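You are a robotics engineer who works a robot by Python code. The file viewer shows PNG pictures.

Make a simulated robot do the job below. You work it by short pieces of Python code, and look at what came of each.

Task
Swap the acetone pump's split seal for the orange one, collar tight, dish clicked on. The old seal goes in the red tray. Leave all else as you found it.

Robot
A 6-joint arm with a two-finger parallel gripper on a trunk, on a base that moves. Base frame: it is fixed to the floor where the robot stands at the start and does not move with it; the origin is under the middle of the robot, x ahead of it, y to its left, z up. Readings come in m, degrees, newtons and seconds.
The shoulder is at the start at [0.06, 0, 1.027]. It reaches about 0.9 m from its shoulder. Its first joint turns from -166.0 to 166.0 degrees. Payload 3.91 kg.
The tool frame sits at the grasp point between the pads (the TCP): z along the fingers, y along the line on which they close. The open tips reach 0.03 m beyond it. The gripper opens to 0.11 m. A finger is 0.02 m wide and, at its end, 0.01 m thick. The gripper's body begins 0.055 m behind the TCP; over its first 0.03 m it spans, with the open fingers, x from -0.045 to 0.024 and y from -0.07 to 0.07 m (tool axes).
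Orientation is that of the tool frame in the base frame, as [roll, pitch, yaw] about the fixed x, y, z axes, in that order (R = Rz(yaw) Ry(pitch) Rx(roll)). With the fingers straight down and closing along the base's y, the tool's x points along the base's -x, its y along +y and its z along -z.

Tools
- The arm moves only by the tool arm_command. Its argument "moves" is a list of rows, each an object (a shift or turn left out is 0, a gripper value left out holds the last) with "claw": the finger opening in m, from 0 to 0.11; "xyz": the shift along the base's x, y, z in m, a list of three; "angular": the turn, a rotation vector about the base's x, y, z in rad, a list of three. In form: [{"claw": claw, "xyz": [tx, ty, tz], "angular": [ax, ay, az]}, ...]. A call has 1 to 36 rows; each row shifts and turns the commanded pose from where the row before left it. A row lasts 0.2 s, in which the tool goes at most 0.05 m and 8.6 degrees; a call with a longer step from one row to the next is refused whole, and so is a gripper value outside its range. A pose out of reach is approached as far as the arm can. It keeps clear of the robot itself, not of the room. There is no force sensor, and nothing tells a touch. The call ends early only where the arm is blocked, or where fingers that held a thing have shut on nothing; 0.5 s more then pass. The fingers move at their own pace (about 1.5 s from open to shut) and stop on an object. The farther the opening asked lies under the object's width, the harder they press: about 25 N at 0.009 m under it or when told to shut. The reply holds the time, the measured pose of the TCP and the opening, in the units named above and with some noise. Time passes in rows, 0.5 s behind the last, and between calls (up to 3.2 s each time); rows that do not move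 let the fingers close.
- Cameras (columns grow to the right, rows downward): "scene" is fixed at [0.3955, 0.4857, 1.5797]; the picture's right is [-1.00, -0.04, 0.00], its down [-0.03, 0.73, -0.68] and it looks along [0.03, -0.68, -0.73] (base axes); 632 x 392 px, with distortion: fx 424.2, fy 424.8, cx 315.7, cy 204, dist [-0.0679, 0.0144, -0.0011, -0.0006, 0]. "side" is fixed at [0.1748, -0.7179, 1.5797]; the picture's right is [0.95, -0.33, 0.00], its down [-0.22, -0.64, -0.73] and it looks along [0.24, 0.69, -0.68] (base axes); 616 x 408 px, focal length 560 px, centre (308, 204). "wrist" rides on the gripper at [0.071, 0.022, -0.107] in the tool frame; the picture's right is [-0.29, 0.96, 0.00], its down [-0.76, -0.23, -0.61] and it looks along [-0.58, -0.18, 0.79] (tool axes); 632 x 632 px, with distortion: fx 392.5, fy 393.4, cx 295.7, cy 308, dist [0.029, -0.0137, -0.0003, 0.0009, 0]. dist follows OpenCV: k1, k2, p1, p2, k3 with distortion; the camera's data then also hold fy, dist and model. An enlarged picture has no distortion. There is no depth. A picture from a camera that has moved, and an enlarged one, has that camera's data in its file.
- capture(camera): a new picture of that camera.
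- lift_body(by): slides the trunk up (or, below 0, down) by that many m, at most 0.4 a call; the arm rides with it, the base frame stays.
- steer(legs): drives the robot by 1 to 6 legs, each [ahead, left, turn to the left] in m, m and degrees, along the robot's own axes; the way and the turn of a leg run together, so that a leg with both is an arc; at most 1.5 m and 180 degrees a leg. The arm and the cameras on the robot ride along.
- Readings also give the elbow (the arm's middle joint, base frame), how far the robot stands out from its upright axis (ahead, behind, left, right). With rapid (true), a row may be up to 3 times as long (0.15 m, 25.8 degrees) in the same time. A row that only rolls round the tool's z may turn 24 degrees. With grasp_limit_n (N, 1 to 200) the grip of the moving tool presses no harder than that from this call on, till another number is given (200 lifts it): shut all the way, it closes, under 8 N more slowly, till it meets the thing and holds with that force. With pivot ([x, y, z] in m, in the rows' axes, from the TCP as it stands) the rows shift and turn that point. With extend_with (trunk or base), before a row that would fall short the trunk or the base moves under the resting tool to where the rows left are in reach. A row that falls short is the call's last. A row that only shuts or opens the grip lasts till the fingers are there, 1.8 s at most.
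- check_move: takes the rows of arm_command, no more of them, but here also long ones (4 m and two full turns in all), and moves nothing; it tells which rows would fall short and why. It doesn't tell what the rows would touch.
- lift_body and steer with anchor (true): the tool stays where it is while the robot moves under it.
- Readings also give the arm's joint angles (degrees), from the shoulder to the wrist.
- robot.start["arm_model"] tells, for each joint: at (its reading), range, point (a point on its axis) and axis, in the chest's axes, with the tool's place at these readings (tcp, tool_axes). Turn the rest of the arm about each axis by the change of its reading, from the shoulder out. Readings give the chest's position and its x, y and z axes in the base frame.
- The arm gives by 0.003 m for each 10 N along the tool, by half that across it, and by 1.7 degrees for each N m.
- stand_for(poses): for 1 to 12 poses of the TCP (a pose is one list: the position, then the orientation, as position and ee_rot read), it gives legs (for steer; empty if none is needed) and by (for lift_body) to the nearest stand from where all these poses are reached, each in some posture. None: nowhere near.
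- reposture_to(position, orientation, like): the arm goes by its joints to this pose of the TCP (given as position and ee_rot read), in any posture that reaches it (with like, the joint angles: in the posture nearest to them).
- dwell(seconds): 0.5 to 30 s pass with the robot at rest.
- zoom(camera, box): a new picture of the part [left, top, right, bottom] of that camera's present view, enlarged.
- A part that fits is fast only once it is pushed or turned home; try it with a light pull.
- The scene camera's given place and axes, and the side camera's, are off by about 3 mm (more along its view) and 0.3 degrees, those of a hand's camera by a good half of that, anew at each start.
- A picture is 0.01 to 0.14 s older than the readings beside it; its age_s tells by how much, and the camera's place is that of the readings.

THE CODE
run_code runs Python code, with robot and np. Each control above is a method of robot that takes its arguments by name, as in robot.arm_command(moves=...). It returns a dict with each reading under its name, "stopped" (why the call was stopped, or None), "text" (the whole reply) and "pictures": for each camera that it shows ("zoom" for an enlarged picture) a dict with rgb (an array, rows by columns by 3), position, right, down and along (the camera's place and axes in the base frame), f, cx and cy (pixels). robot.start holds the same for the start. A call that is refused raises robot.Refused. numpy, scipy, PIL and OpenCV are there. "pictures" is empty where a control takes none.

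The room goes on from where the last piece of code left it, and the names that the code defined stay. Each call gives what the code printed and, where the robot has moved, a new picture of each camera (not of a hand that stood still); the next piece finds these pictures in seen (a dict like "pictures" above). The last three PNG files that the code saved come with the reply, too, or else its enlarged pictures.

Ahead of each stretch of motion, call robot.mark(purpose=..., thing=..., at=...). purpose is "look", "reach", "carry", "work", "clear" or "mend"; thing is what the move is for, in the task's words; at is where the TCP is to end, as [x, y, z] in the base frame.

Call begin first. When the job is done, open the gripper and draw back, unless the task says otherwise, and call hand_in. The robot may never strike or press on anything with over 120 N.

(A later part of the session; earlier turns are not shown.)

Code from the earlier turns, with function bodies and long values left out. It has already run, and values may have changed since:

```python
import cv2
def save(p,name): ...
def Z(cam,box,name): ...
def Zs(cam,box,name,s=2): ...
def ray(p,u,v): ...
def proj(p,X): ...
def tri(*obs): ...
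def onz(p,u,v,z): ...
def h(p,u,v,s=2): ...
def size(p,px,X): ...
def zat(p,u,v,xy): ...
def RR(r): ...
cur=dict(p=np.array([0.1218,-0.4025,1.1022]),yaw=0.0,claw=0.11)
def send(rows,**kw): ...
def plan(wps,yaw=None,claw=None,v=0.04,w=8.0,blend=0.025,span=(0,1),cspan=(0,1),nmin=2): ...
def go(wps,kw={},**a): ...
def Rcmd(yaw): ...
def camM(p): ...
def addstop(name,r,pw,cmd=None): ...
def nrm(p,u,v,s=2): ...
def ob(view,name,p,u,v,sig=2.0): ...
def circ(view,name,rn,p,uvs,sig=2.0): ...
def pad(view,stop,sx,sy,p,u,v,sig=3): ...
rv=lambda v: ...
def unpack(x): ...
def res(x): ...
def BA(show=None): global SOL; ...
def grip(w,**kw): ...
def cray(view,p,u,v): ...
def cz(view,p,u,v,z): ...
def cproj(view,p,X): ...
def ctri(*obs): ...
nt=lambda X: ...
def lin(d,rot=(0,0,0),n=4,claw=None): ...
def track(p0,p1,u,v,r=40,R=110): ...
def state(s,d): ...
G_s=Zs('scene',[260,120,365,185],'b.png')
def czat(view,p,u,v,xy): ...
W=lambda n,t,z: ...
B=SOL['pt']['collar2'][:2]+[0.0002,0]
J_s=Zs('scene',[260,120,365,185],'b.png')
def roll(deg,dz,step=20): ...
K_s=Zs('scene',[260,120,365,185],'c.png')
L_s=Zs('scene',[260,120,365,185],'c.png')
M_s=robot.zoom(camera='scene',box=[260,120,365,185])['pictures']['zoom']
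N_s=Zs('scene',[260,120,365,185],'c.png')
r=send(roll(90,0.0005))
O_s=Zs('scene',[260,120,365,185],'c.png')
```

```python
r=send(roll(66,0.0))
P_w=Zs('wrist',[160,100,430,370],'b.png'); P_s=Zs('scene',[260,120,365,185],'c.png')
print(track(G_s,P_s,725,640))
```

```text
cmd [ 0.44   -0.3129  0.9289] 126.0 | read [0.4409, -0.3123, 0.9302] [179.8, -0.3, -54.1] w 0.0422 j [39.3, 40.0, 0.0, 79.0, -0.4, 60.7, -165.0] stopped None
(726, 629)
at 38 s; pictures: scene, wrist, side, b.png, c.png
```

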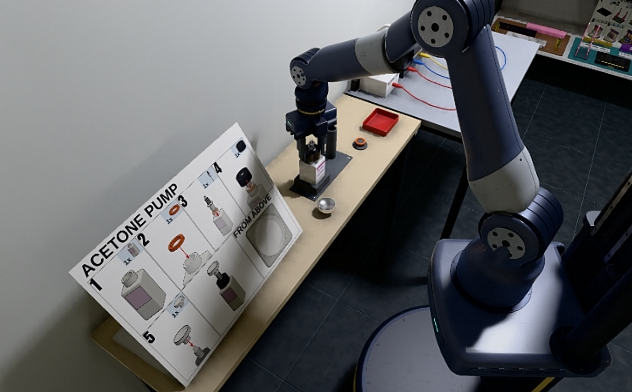

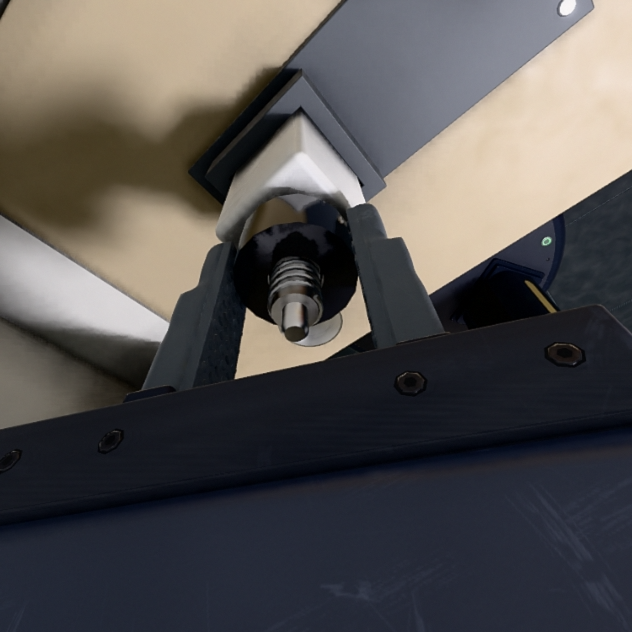

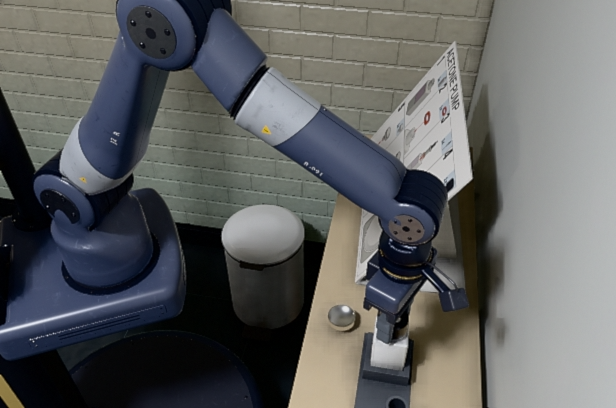

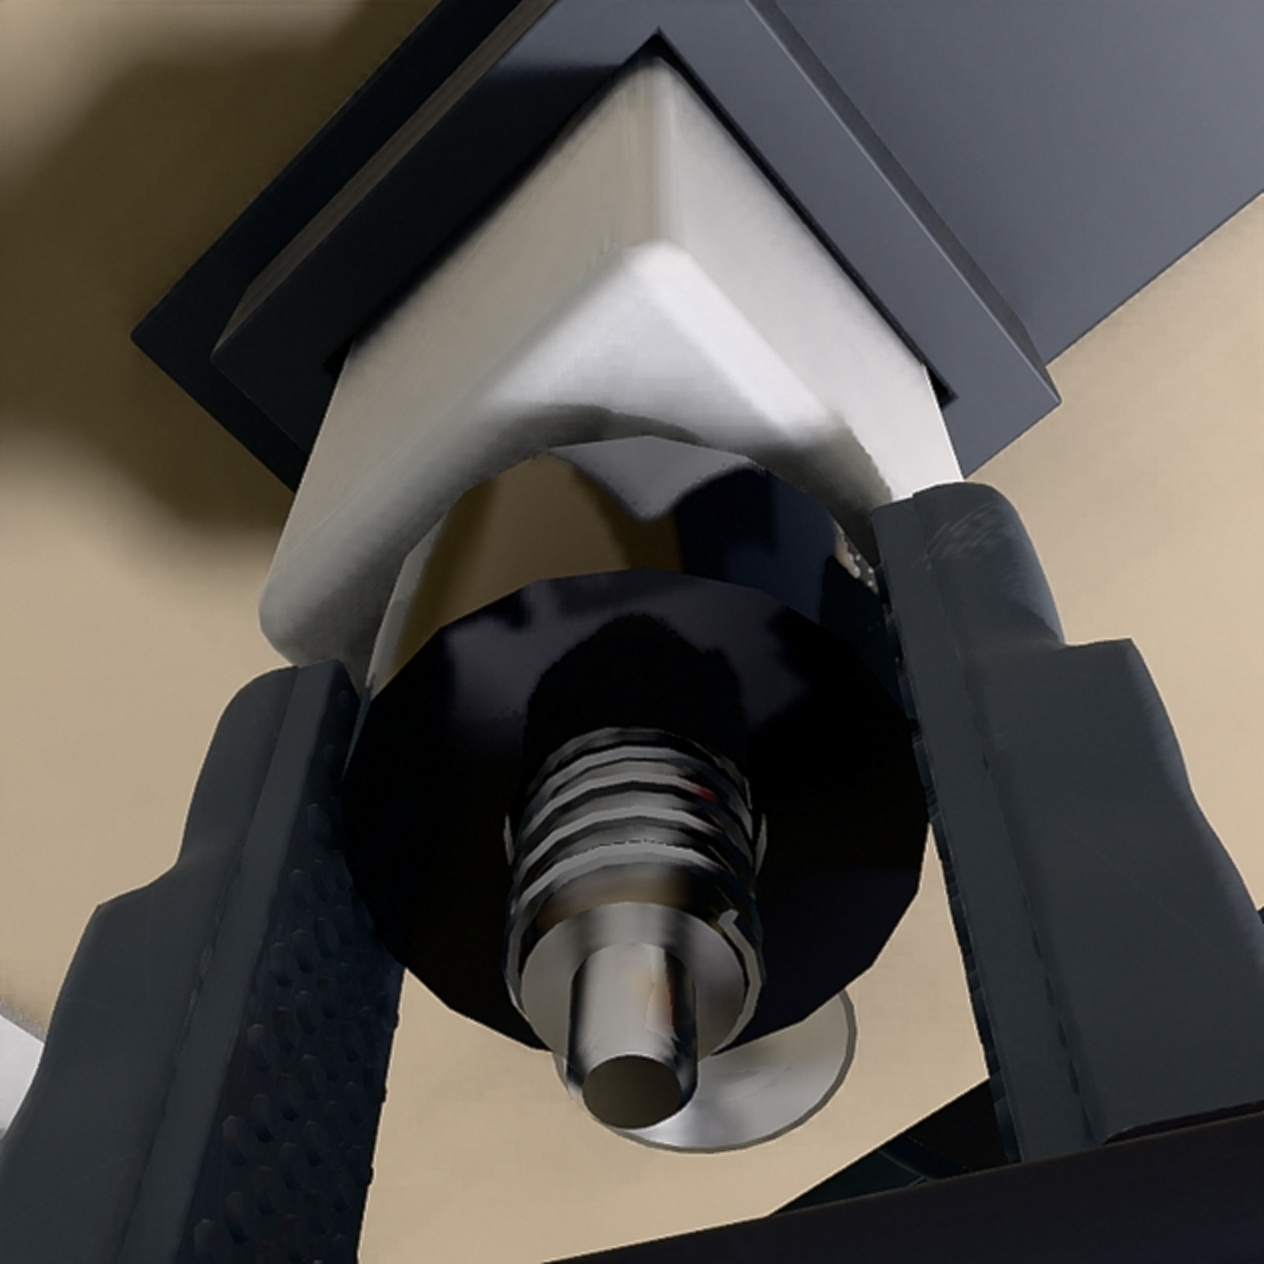

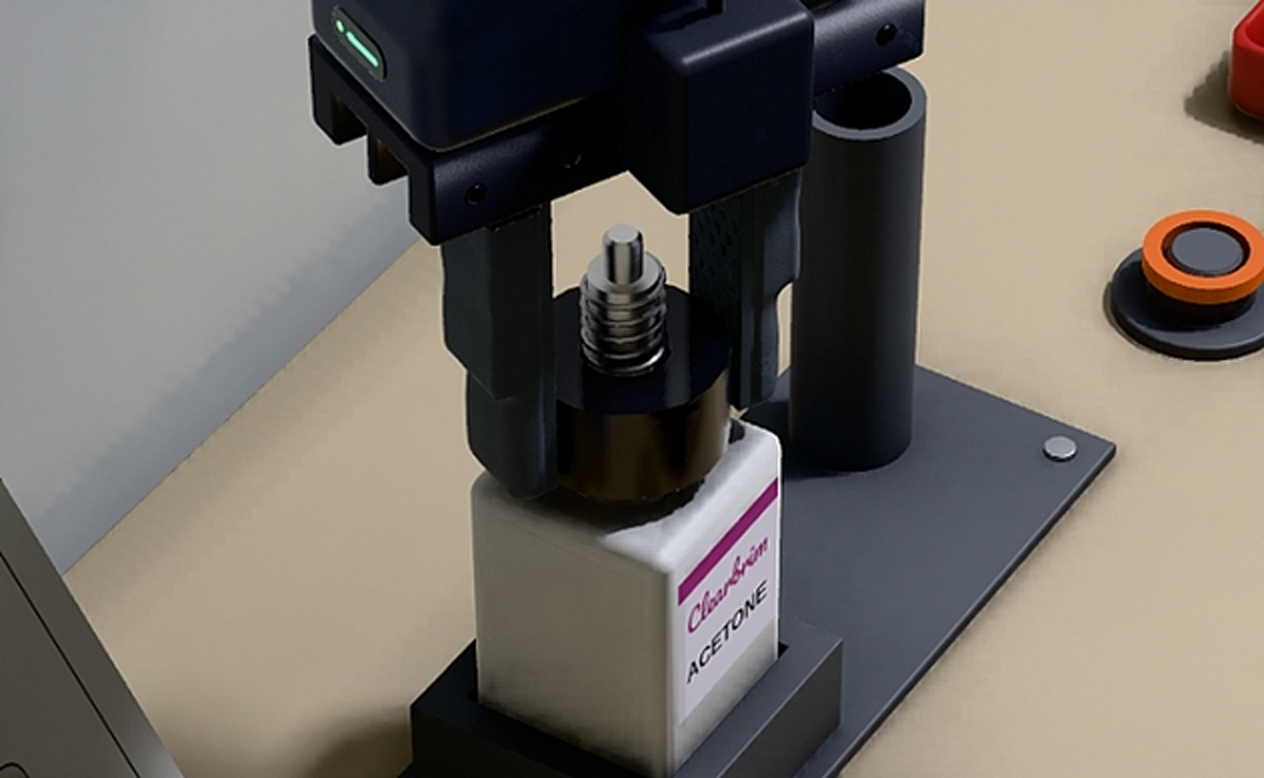

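```python
def strack(p0,p1,u,v,r=30,R=60,ry=None):
    ry=ry or r
    f=lambda p: cv2.resize(cv2.cvtColor(p['rgb'],cv2.COLOR_RGB2GRAY).astype(np.float32),None,fx=2,fy=2,interpolation=cv2.INTER_CUBIC)
    a,b=f(p0),f(p1);t=a[v-ry:v+ry,u-r:u+r]; x0,y0=max(0,u-r-R),max(0,v-ry-R)
    m=cv2.matchTemplate(b[y0:v+ry+R,x0:u+r+R],t,cv2.TM_CCOEFF_NORMED);_,s,_,(i,j)=cv2.minMaxLoc(m)
    q=lambda a,b,c:0.5*(a-c)/(a-2*b+c)
    try: return np.array([i+x0+r+q(*m[j,i-1:i+2])-u,j+y0+ry+q(*m[j-1:j+2,i])-v]).round(1)
    except: return None
for n_,s in dict(J=J_s,K=K_s,L=L_s,M=M_s,N=N_s,O=O_s,P=P_s).items(): print(n_,'label',strack(G_s,s,725,640),'stem',strack(G_s,s,625,255,22),'collar',strack(O_s,s,630,414,35,30,18))
# px per mm of the stem tip in the wrist picture
C,M,fs=SOL['C'],SOL['M'],SOL['fs']
def tproj(p,X):
    q=(np.atleast_2d(X)-SOL['C'])@SOL['M']; return (q[:,:2]/q[:,2:]*SOL['fs']*p['f']+[p['cx'],p['cy']]+.5)*2-.5
for z in(-.022,-.02,-.018,-.016): print(z,tproj(P_w,[0,0,z]))
```

```text
J label [-0.  -4.9] stem [-26.8 -11.9] collar [1.6 0.6]
K label [-2.  -5.4] stem [-29.5 -17.5] collar None
L label [  2.7 -17. ] stem [  4.8 -17.8] collar [ 4.6 -0.5]
M label [ 2.  -4.1] stem [ 1.3 -6.4] collar [ 3.3 12.1]
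N label [-3.4 -9.2] stem None collar [12.4  4.1]
O label [  0.9 -11.3] stem [ -2.1 -13.3] collar [-0.  0.]
P label [  1.1 -10.9] stem [ -1.5 -11.7] collar [ 0.  -0.5]
-0.022 [[ 630.33302797 1112.29398345]]
-0.02 [[ 630.51341824 1090.1929573 ]]
-0.018 [[ 630.68877552 1068.70856196]]
-0.016 [[ 630.85930755 1047.81534597]]
at 38 s; pictures: none, as the robot has not moved
```

```python
r=send(lin([0,0,0.004],n=2))
Q_w=Zs('wrist',[160,100,430,370],'b.png'); Q_s=Zs('scene',[260,120,365,185],'c.png')
print(strack(G_s,Q_s,725,640),strack(G_s,Q_s,625,255,22))
```

```text
cmd [ 0.44   -0.3129  0.9329] 126.0 | read [0.4396, -0.3141, 0.9334] [179.9, -0.1, -54.3] w 0.0422 j [39.4, 39.8, 0.0, 78.8, -0.2, 61.2, -165.0] stopped None
[  2.2 -19.9] [  0.5 -23.1]
at 39 s; pictures: scene, wrist, side, b.png, c.png
```

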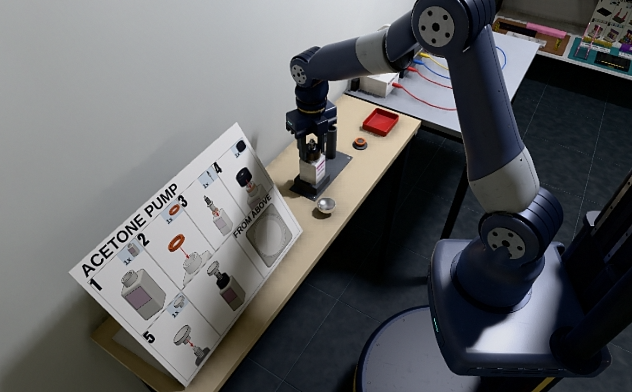

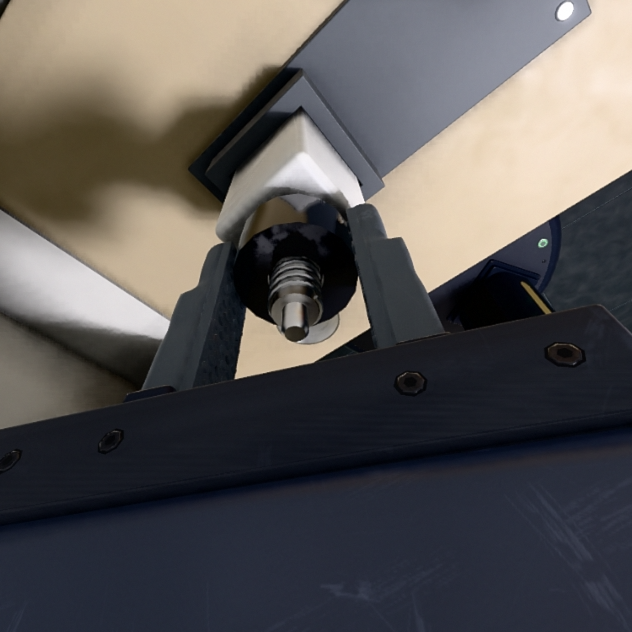

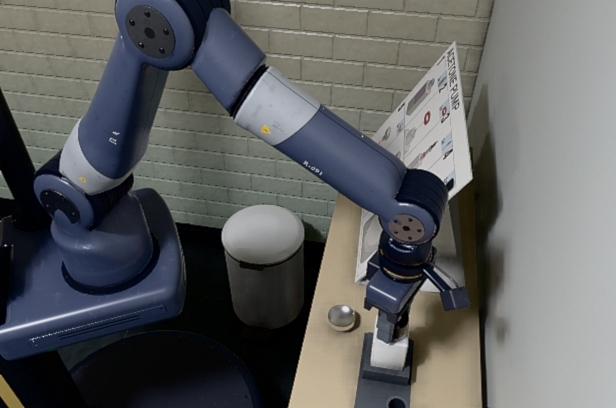

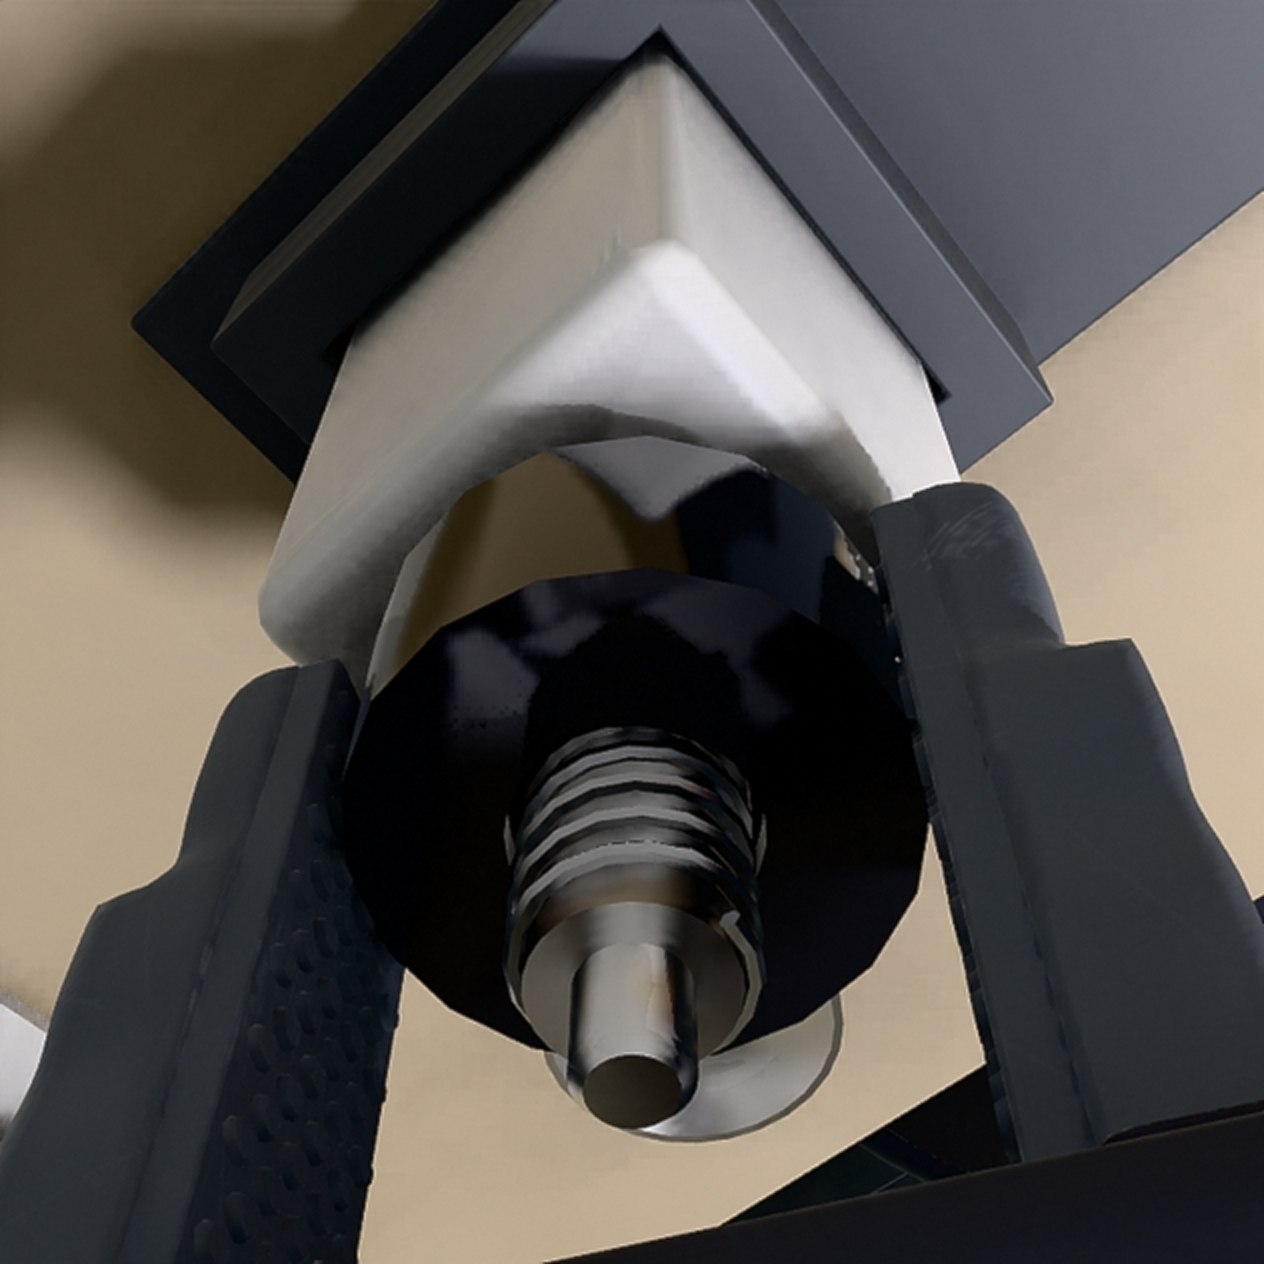

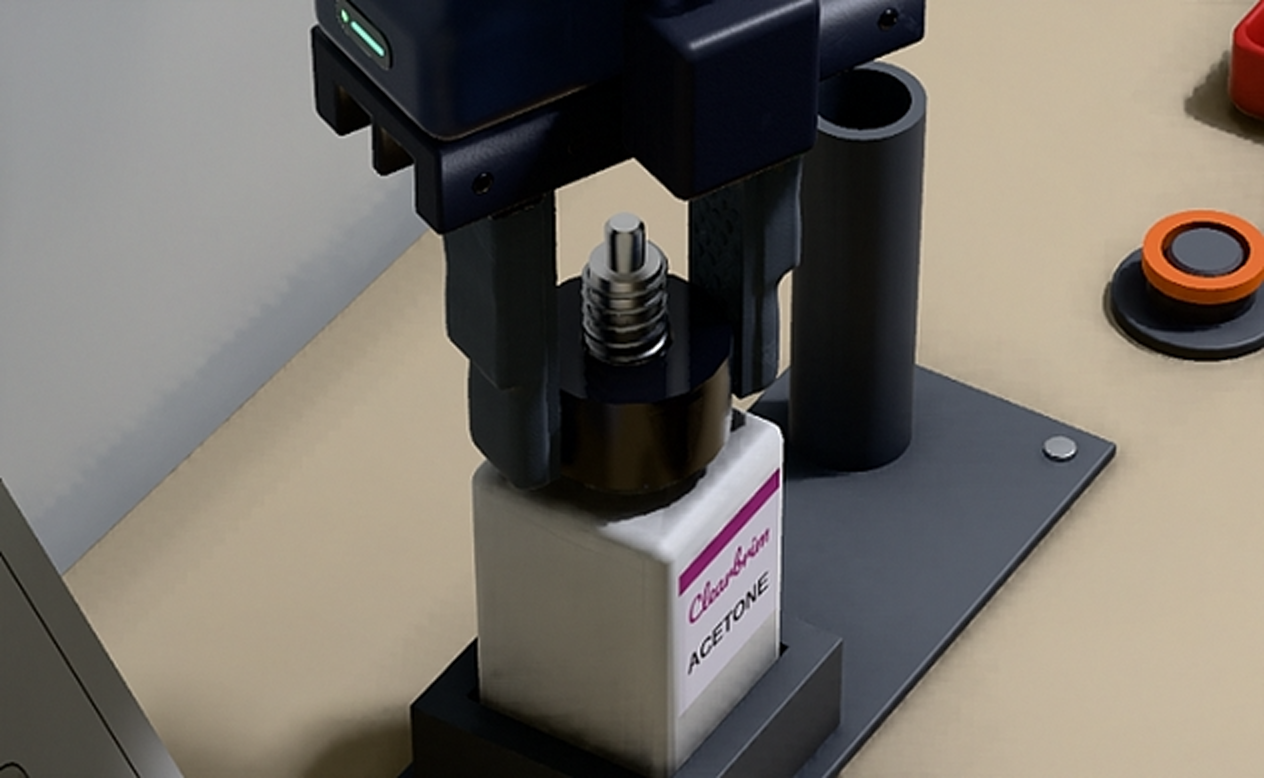

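```python
robot.mark(purpose='work',thing='collar',at=[*B,0.931])
r=send(lin([0,0,-0.0066],n=2)+[dict(claw=0.056)]+roll(-320,0,23))
r=grip(0.0)
R_w=Zs('wrist',[160,100,430,370],'a.png'); R_s=robot.zoom(camera='scene',box=[260,120,365,185])['pictures']['zoom']
r=send(roll(184,0.0015)+lin([0,0,0.003],n=1))
T_w=Zs('wrist',[160,100,430,370],'b.png'); T_s=Zs('scene',[260,120,365,185],'c.png')
for s in (R_s,T_s): print(strack(G_s,s,725,640))
```

```text
cmd [ 0.44   -0.3129  0.9263] -194.0 | read [0.4413, -0.3126, 0.9279] [-179.9, 0.2, -14.1] w 0.0564 j [39.5, 40.6, 0.0, 78.6, 0.0, 61.0, 154.6] stopped None
cmd [ 0.44   -0.3129  0.9263] -194.0 | read [0.441, -0.3126, 0.9281] [-179.8, -0.2, -14.1] w 0.0424 j [39.6, 40.4, 0.0, 78.9, 0.3, 60.6, 154.3] stopped None
cmd [ 0.44   -0.3129  0.9308] -10.0 | read [0.4404, -0.3114, 0.9321] [-180.0, -0.2, 170.1] w 0.0424 j [39.2, 40.0, 0.0, 78.8, -0.1, 61.3, -29.3] stopped None
[-0.5 -0.6]
[ 0.  -0.5]
at 48 s; pictures: scene, wrist, side, a.png, b.png, c.png
```

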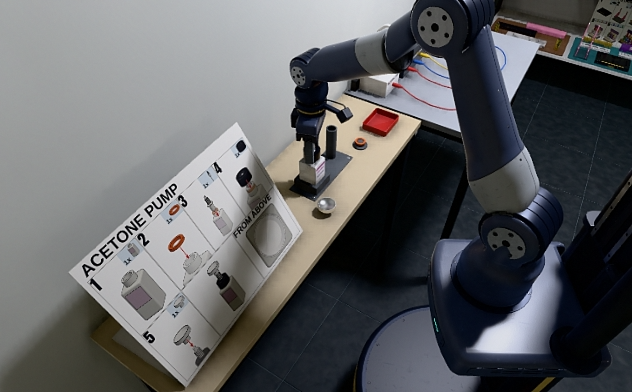

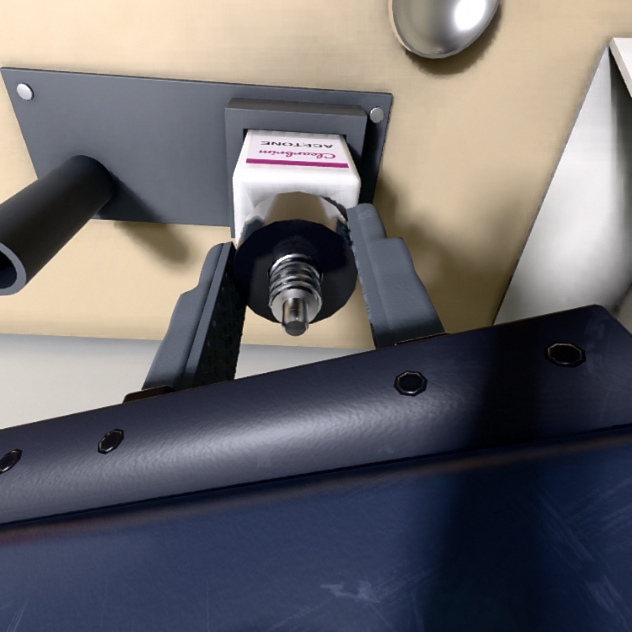

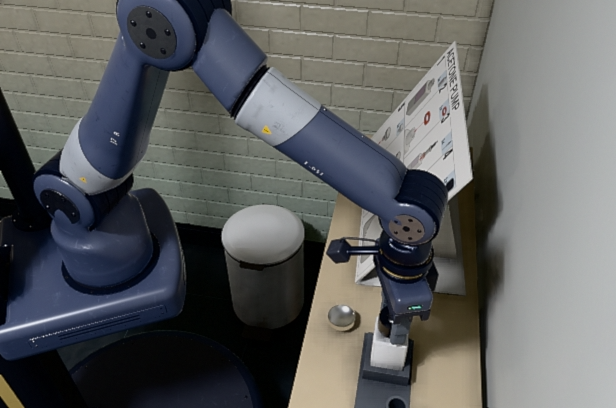

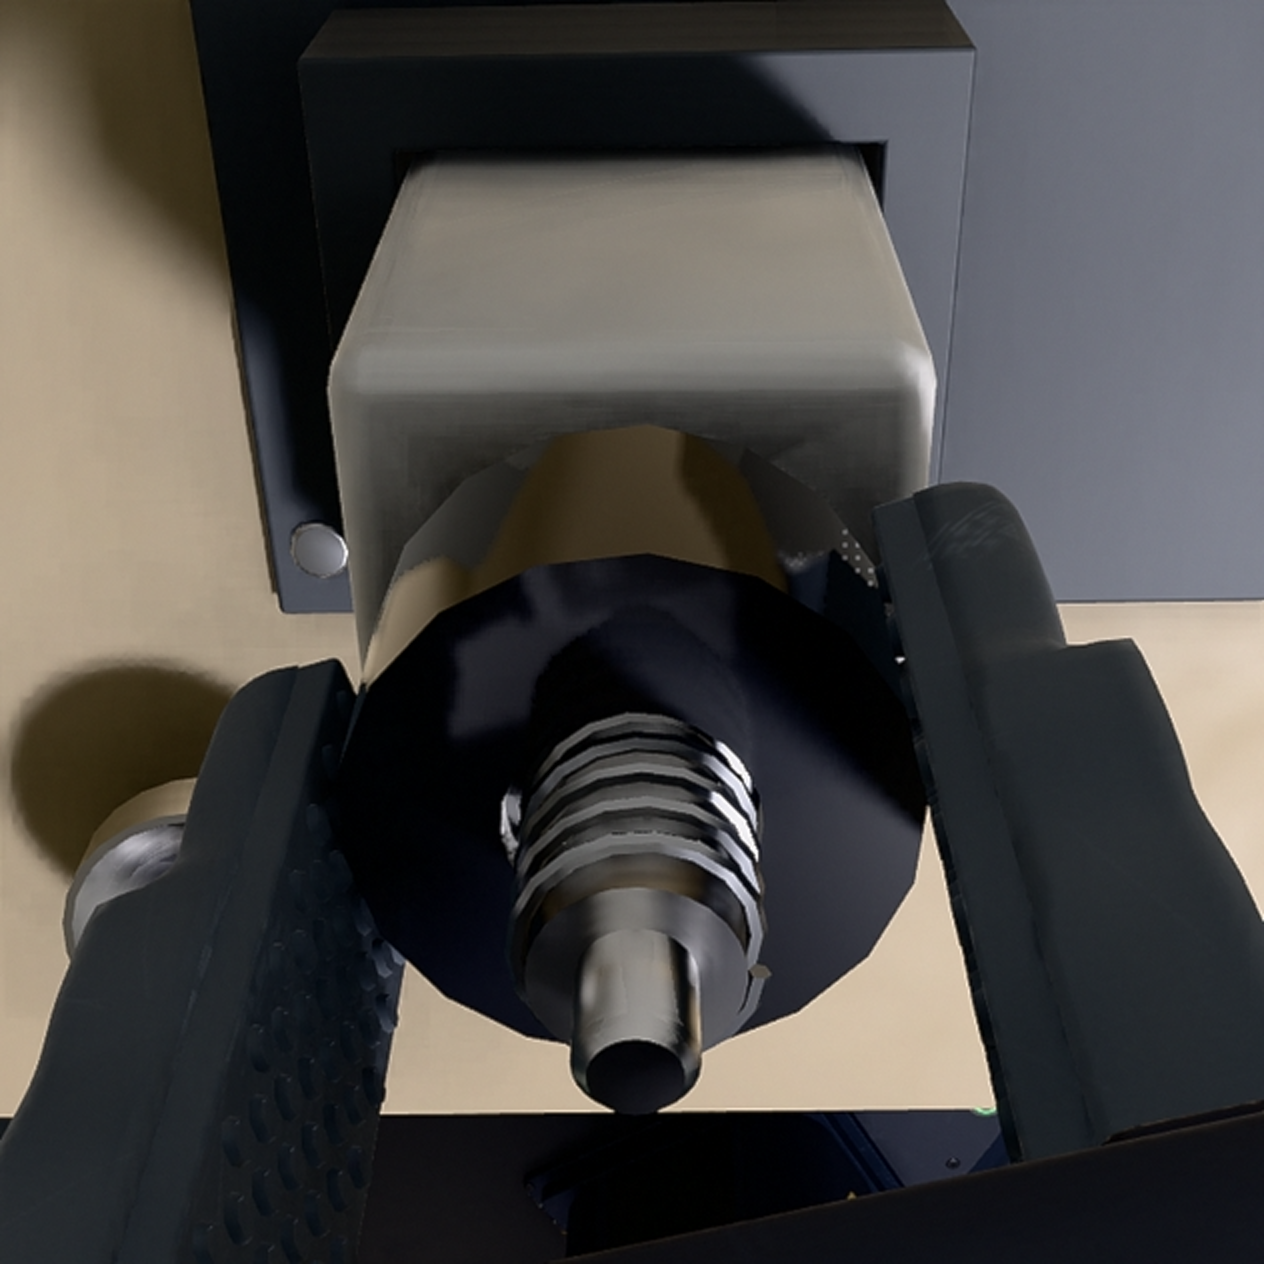

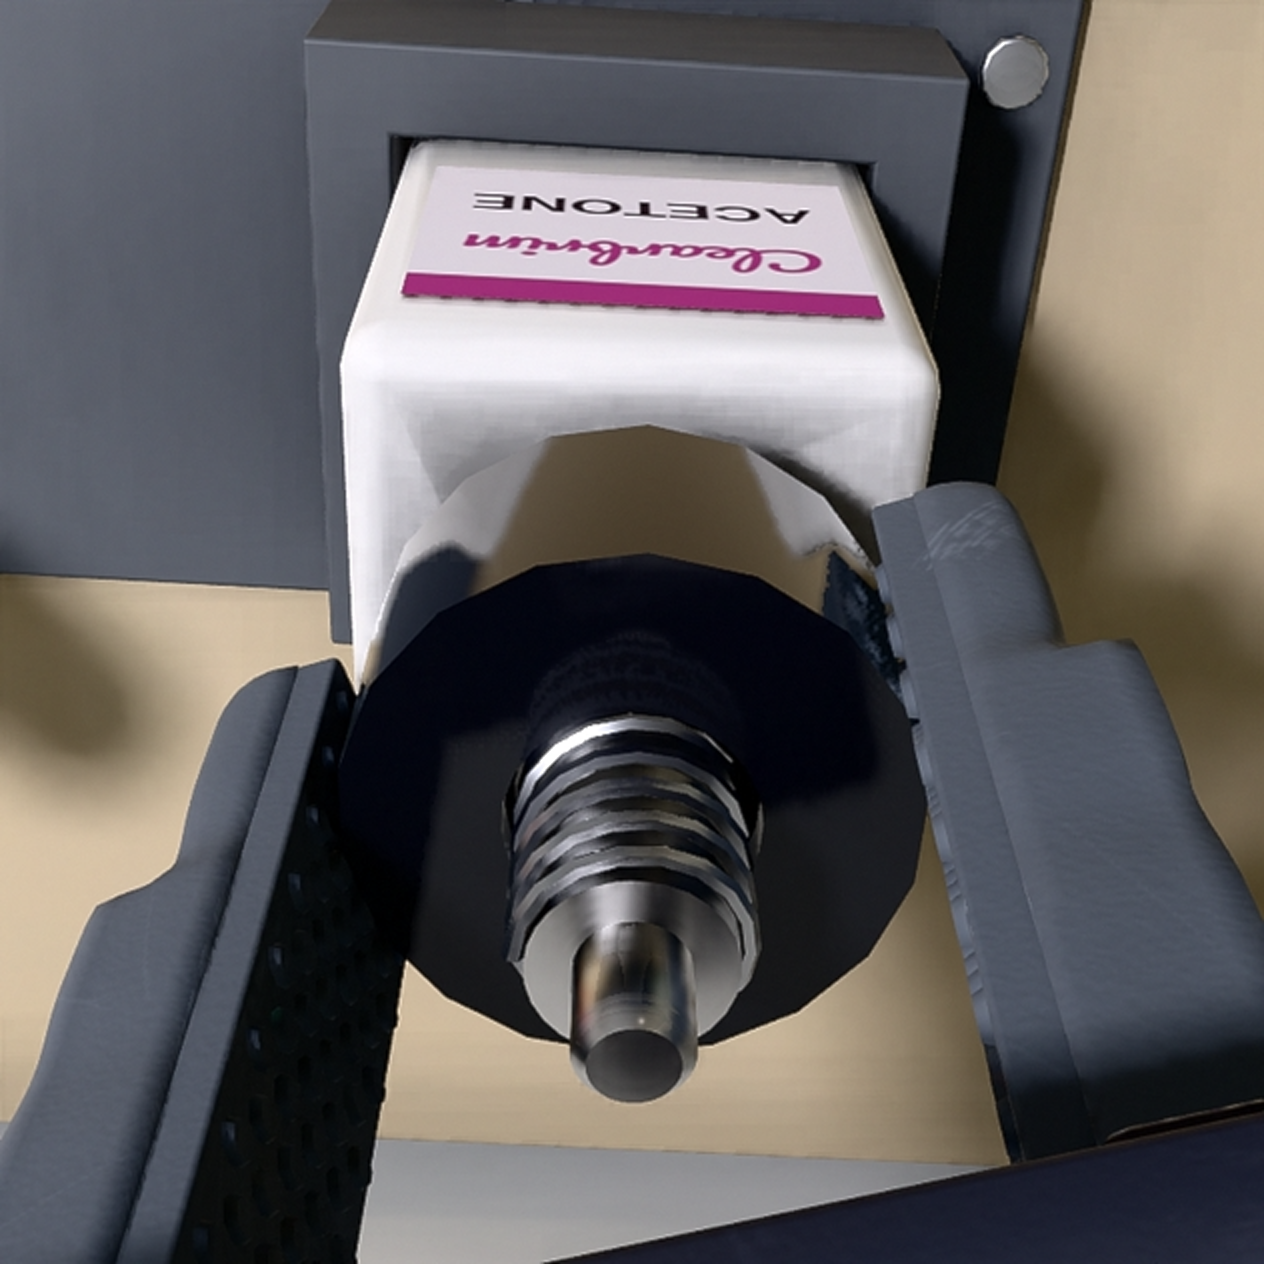

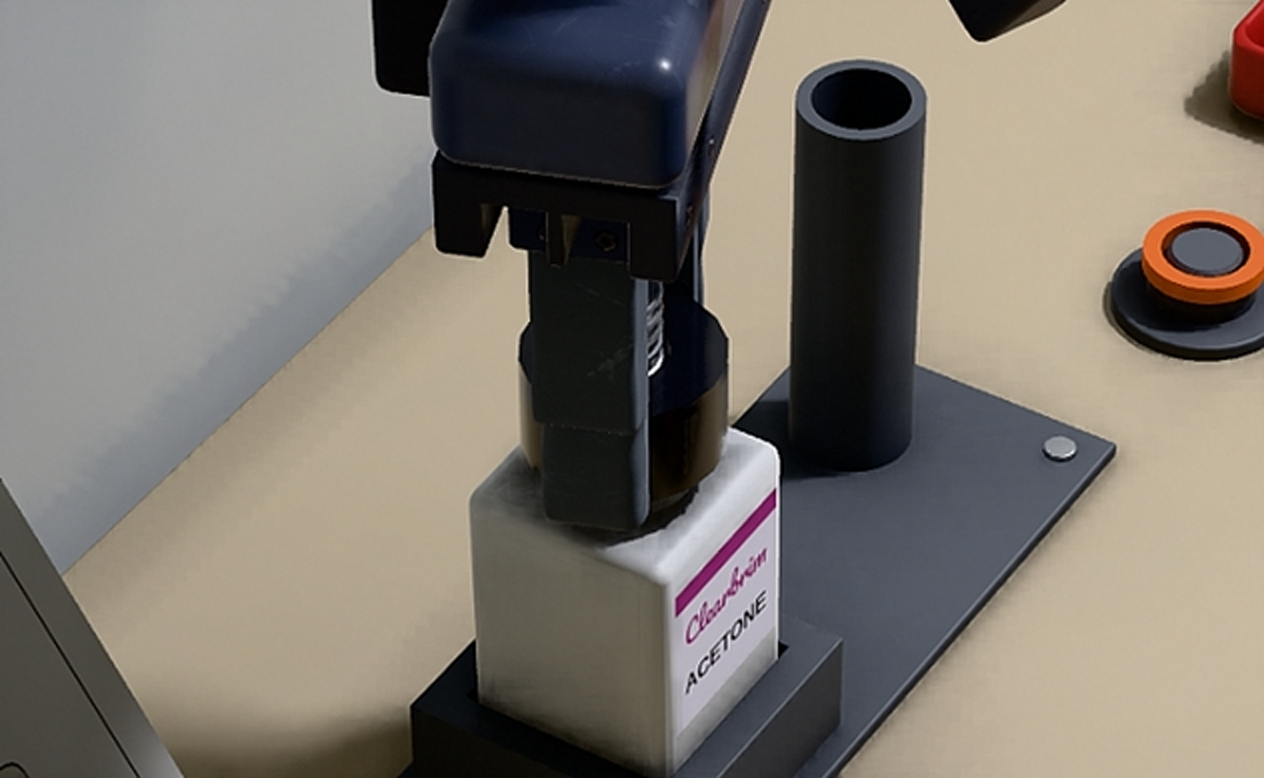

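```python
r=send(lin([0,0,0.005],n=2))
U_w=Zs('wrist',[160,100,430,370],'b.png'); U_s=Zs('scene',[260,120,365,185],'c.png')
print(strack(G_s,U_s,725,640))
for s in (J_s,K_s,R_s,T_s,U_s): print(strack(K_s,s,710,345,25,45))
```

```text
cmd [ 0.44   -0.3129  0.9358] -10.0 | read [0.4398, -0.3112, 0.9378] [-180.0, -0.1, 170.0] w 0.0424 j [39.3, 39.6, 0.0, 78.4, -0.1, 62.1, -29.2] stopped None
[ 1.5 -1.2]
[4.  6.4]
[ 0. -0.]
[ 5.7 -5.7]
[  3.3 -12.5]
[  5.9 -36.1]
at 48 s; pictures: scene, wrist, side, b.png, c.png
```

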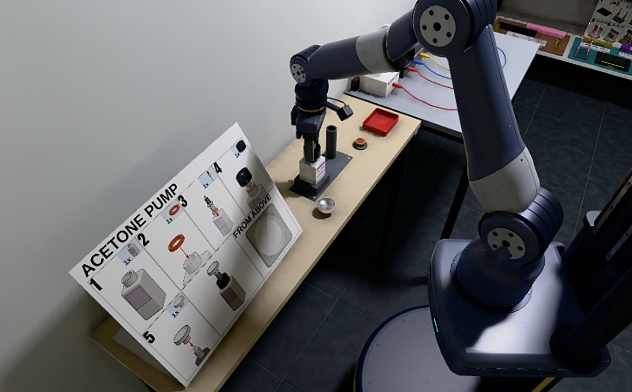

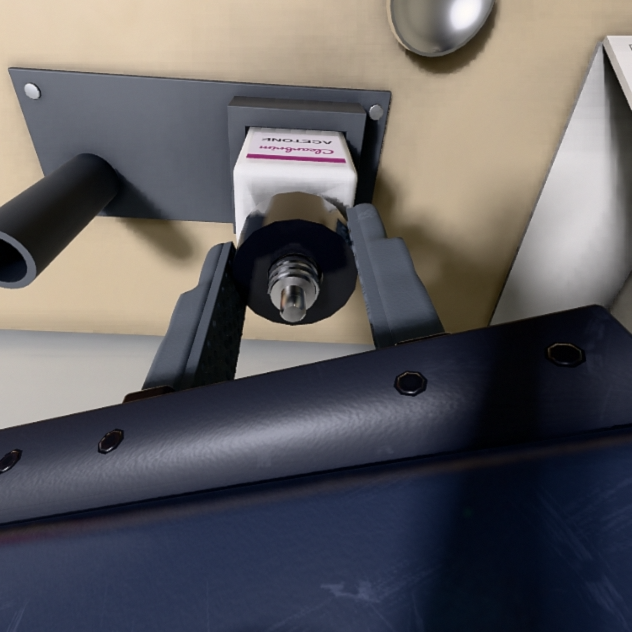

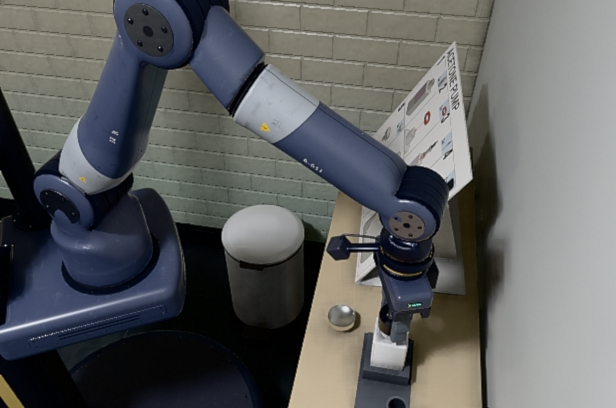

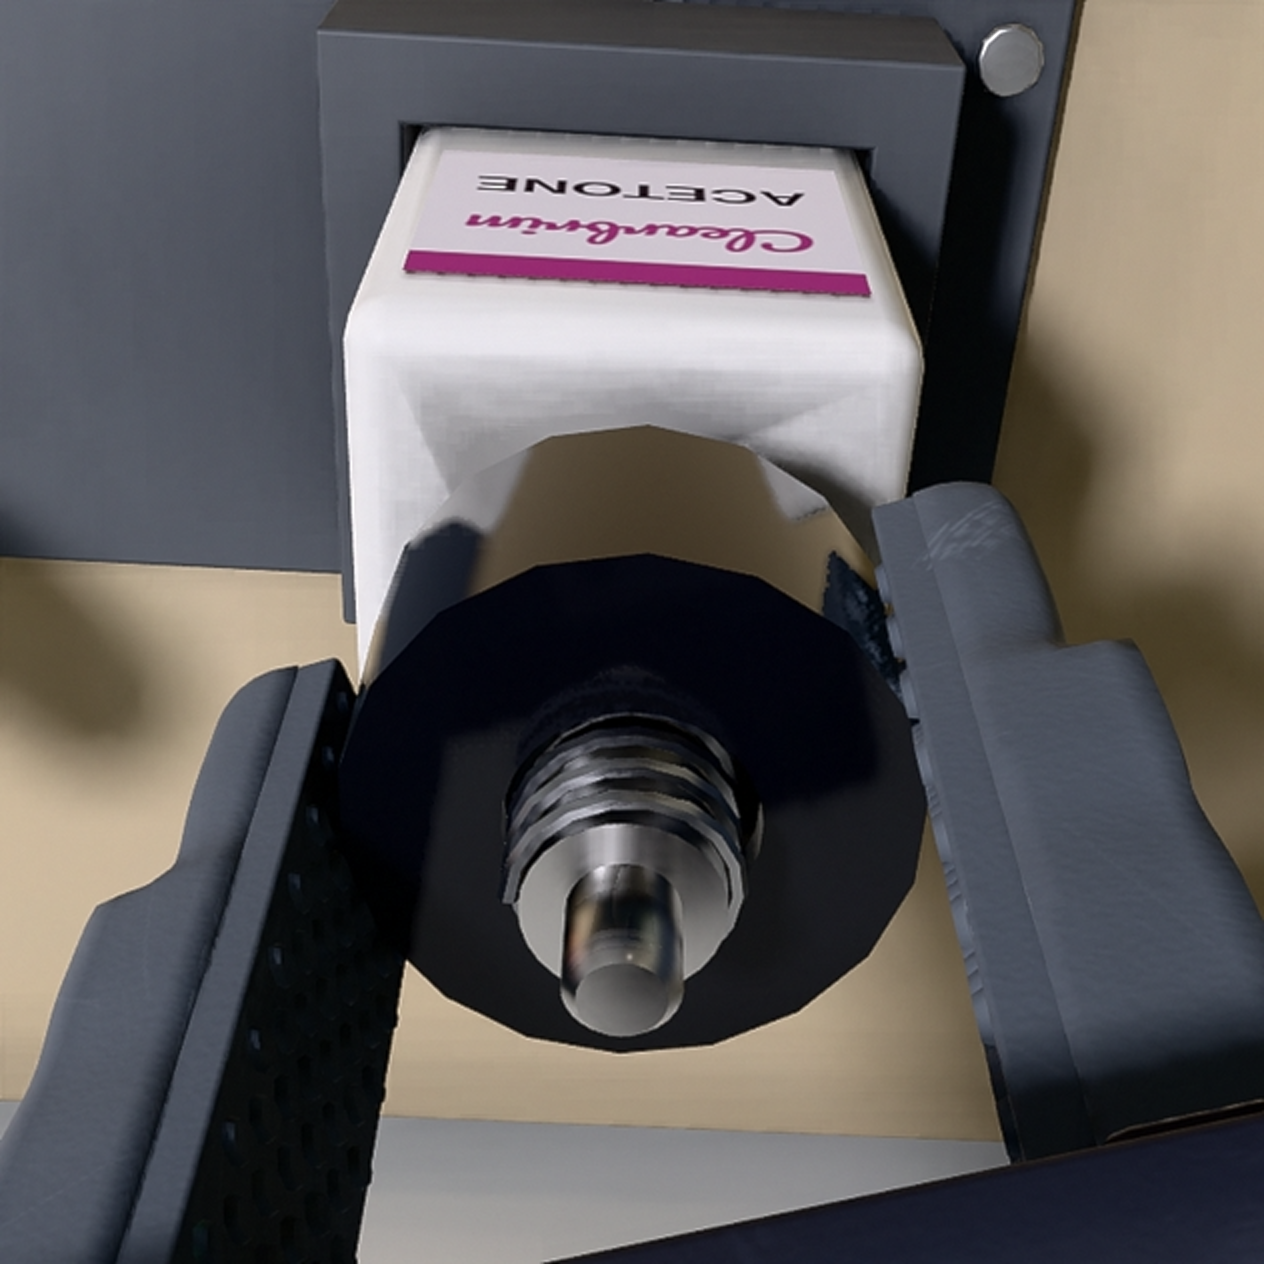

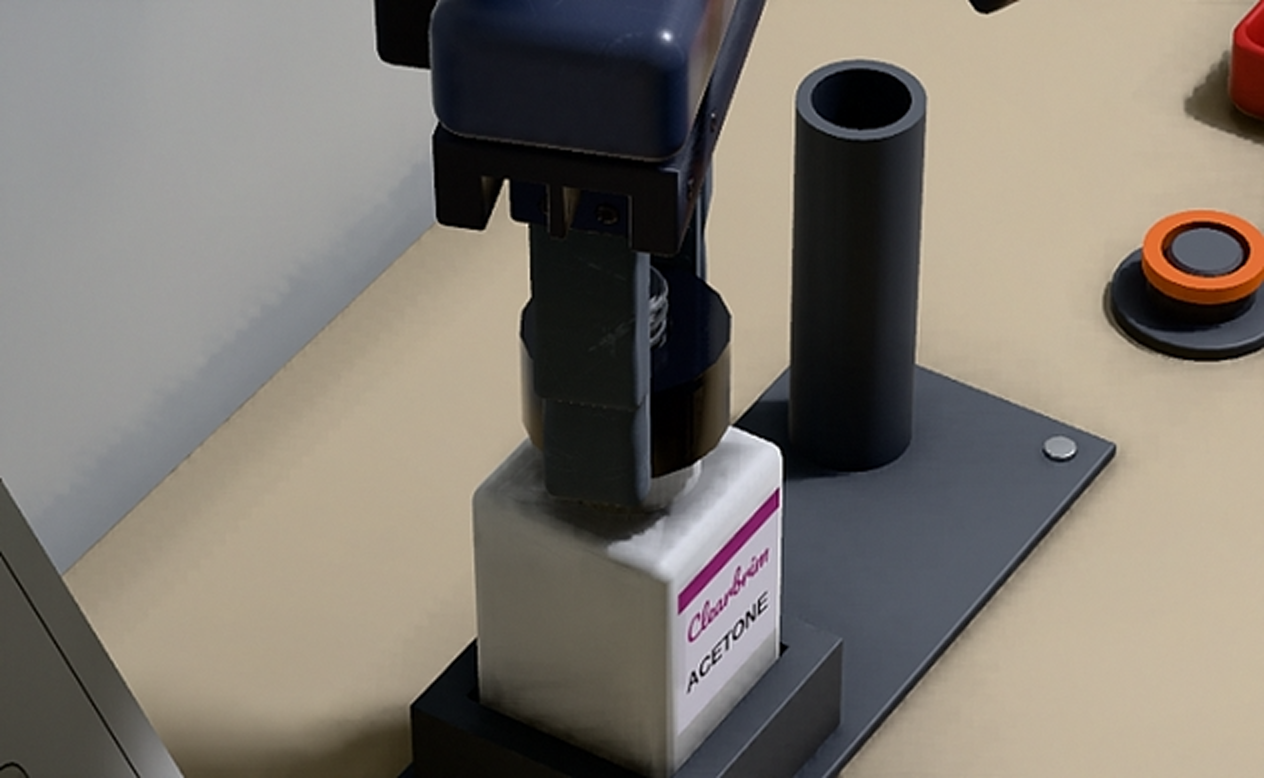

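```python
CS=W(-0.085,-0.06,0.835)
robot.mark(purpose='carry',thing='collar',at=CS.tolist())
rows=lin([0,0,0.03],n=4)
p0=cur['p'].copy(); cur['p']=p0+[0,0,0.03]
rows+=plan([[*B,1.012],[*CS[:2],1.012],CS+[0,0,0.003]],yaw=-30,span=(0.15,0.6),v=0.035,blend=0.025); cur['p']=p0
r=send(rows)
def ZX(cam,X,name=None,w=105):
    c=robot.start['pictures'][cam]; u=proj(c,[X])[0]; H,Wd=c['rgb'].shape[:2]; hh=w*H/Wd
    x0=int(np.clip(u[0]-w/2,0,Wd-w)); y0=int(np.clip(u[1]-hh/2,0,H-hh))
    box=[x0,y0,x0+w,int(y0+hh)]
    return Zs(cam,box,name) if name else robot.zoom(camera=cam,box=box)['pictures']['zoom']
V_w=Zs('wrist',[160,100,430,370],'a.png'); V_s=ZX('scene',CS+[0.03,0,0.02],'b.png'); V_d=ZX('side',CS,'c.png')
```

```text
cmd [ 0.3359 -0.3233  0.838 ] -30.0 | read [0.3343, -0.3232, 0.8386] [180.0, -0.1, 150.0] w 0.0424 j [49.6, 42.5, 0.0, 95.9, 0.0, 41.7, -19.7] stopped None
at 52 s; pictures: scene, wrist, side, a.png, b.png, c.png
```

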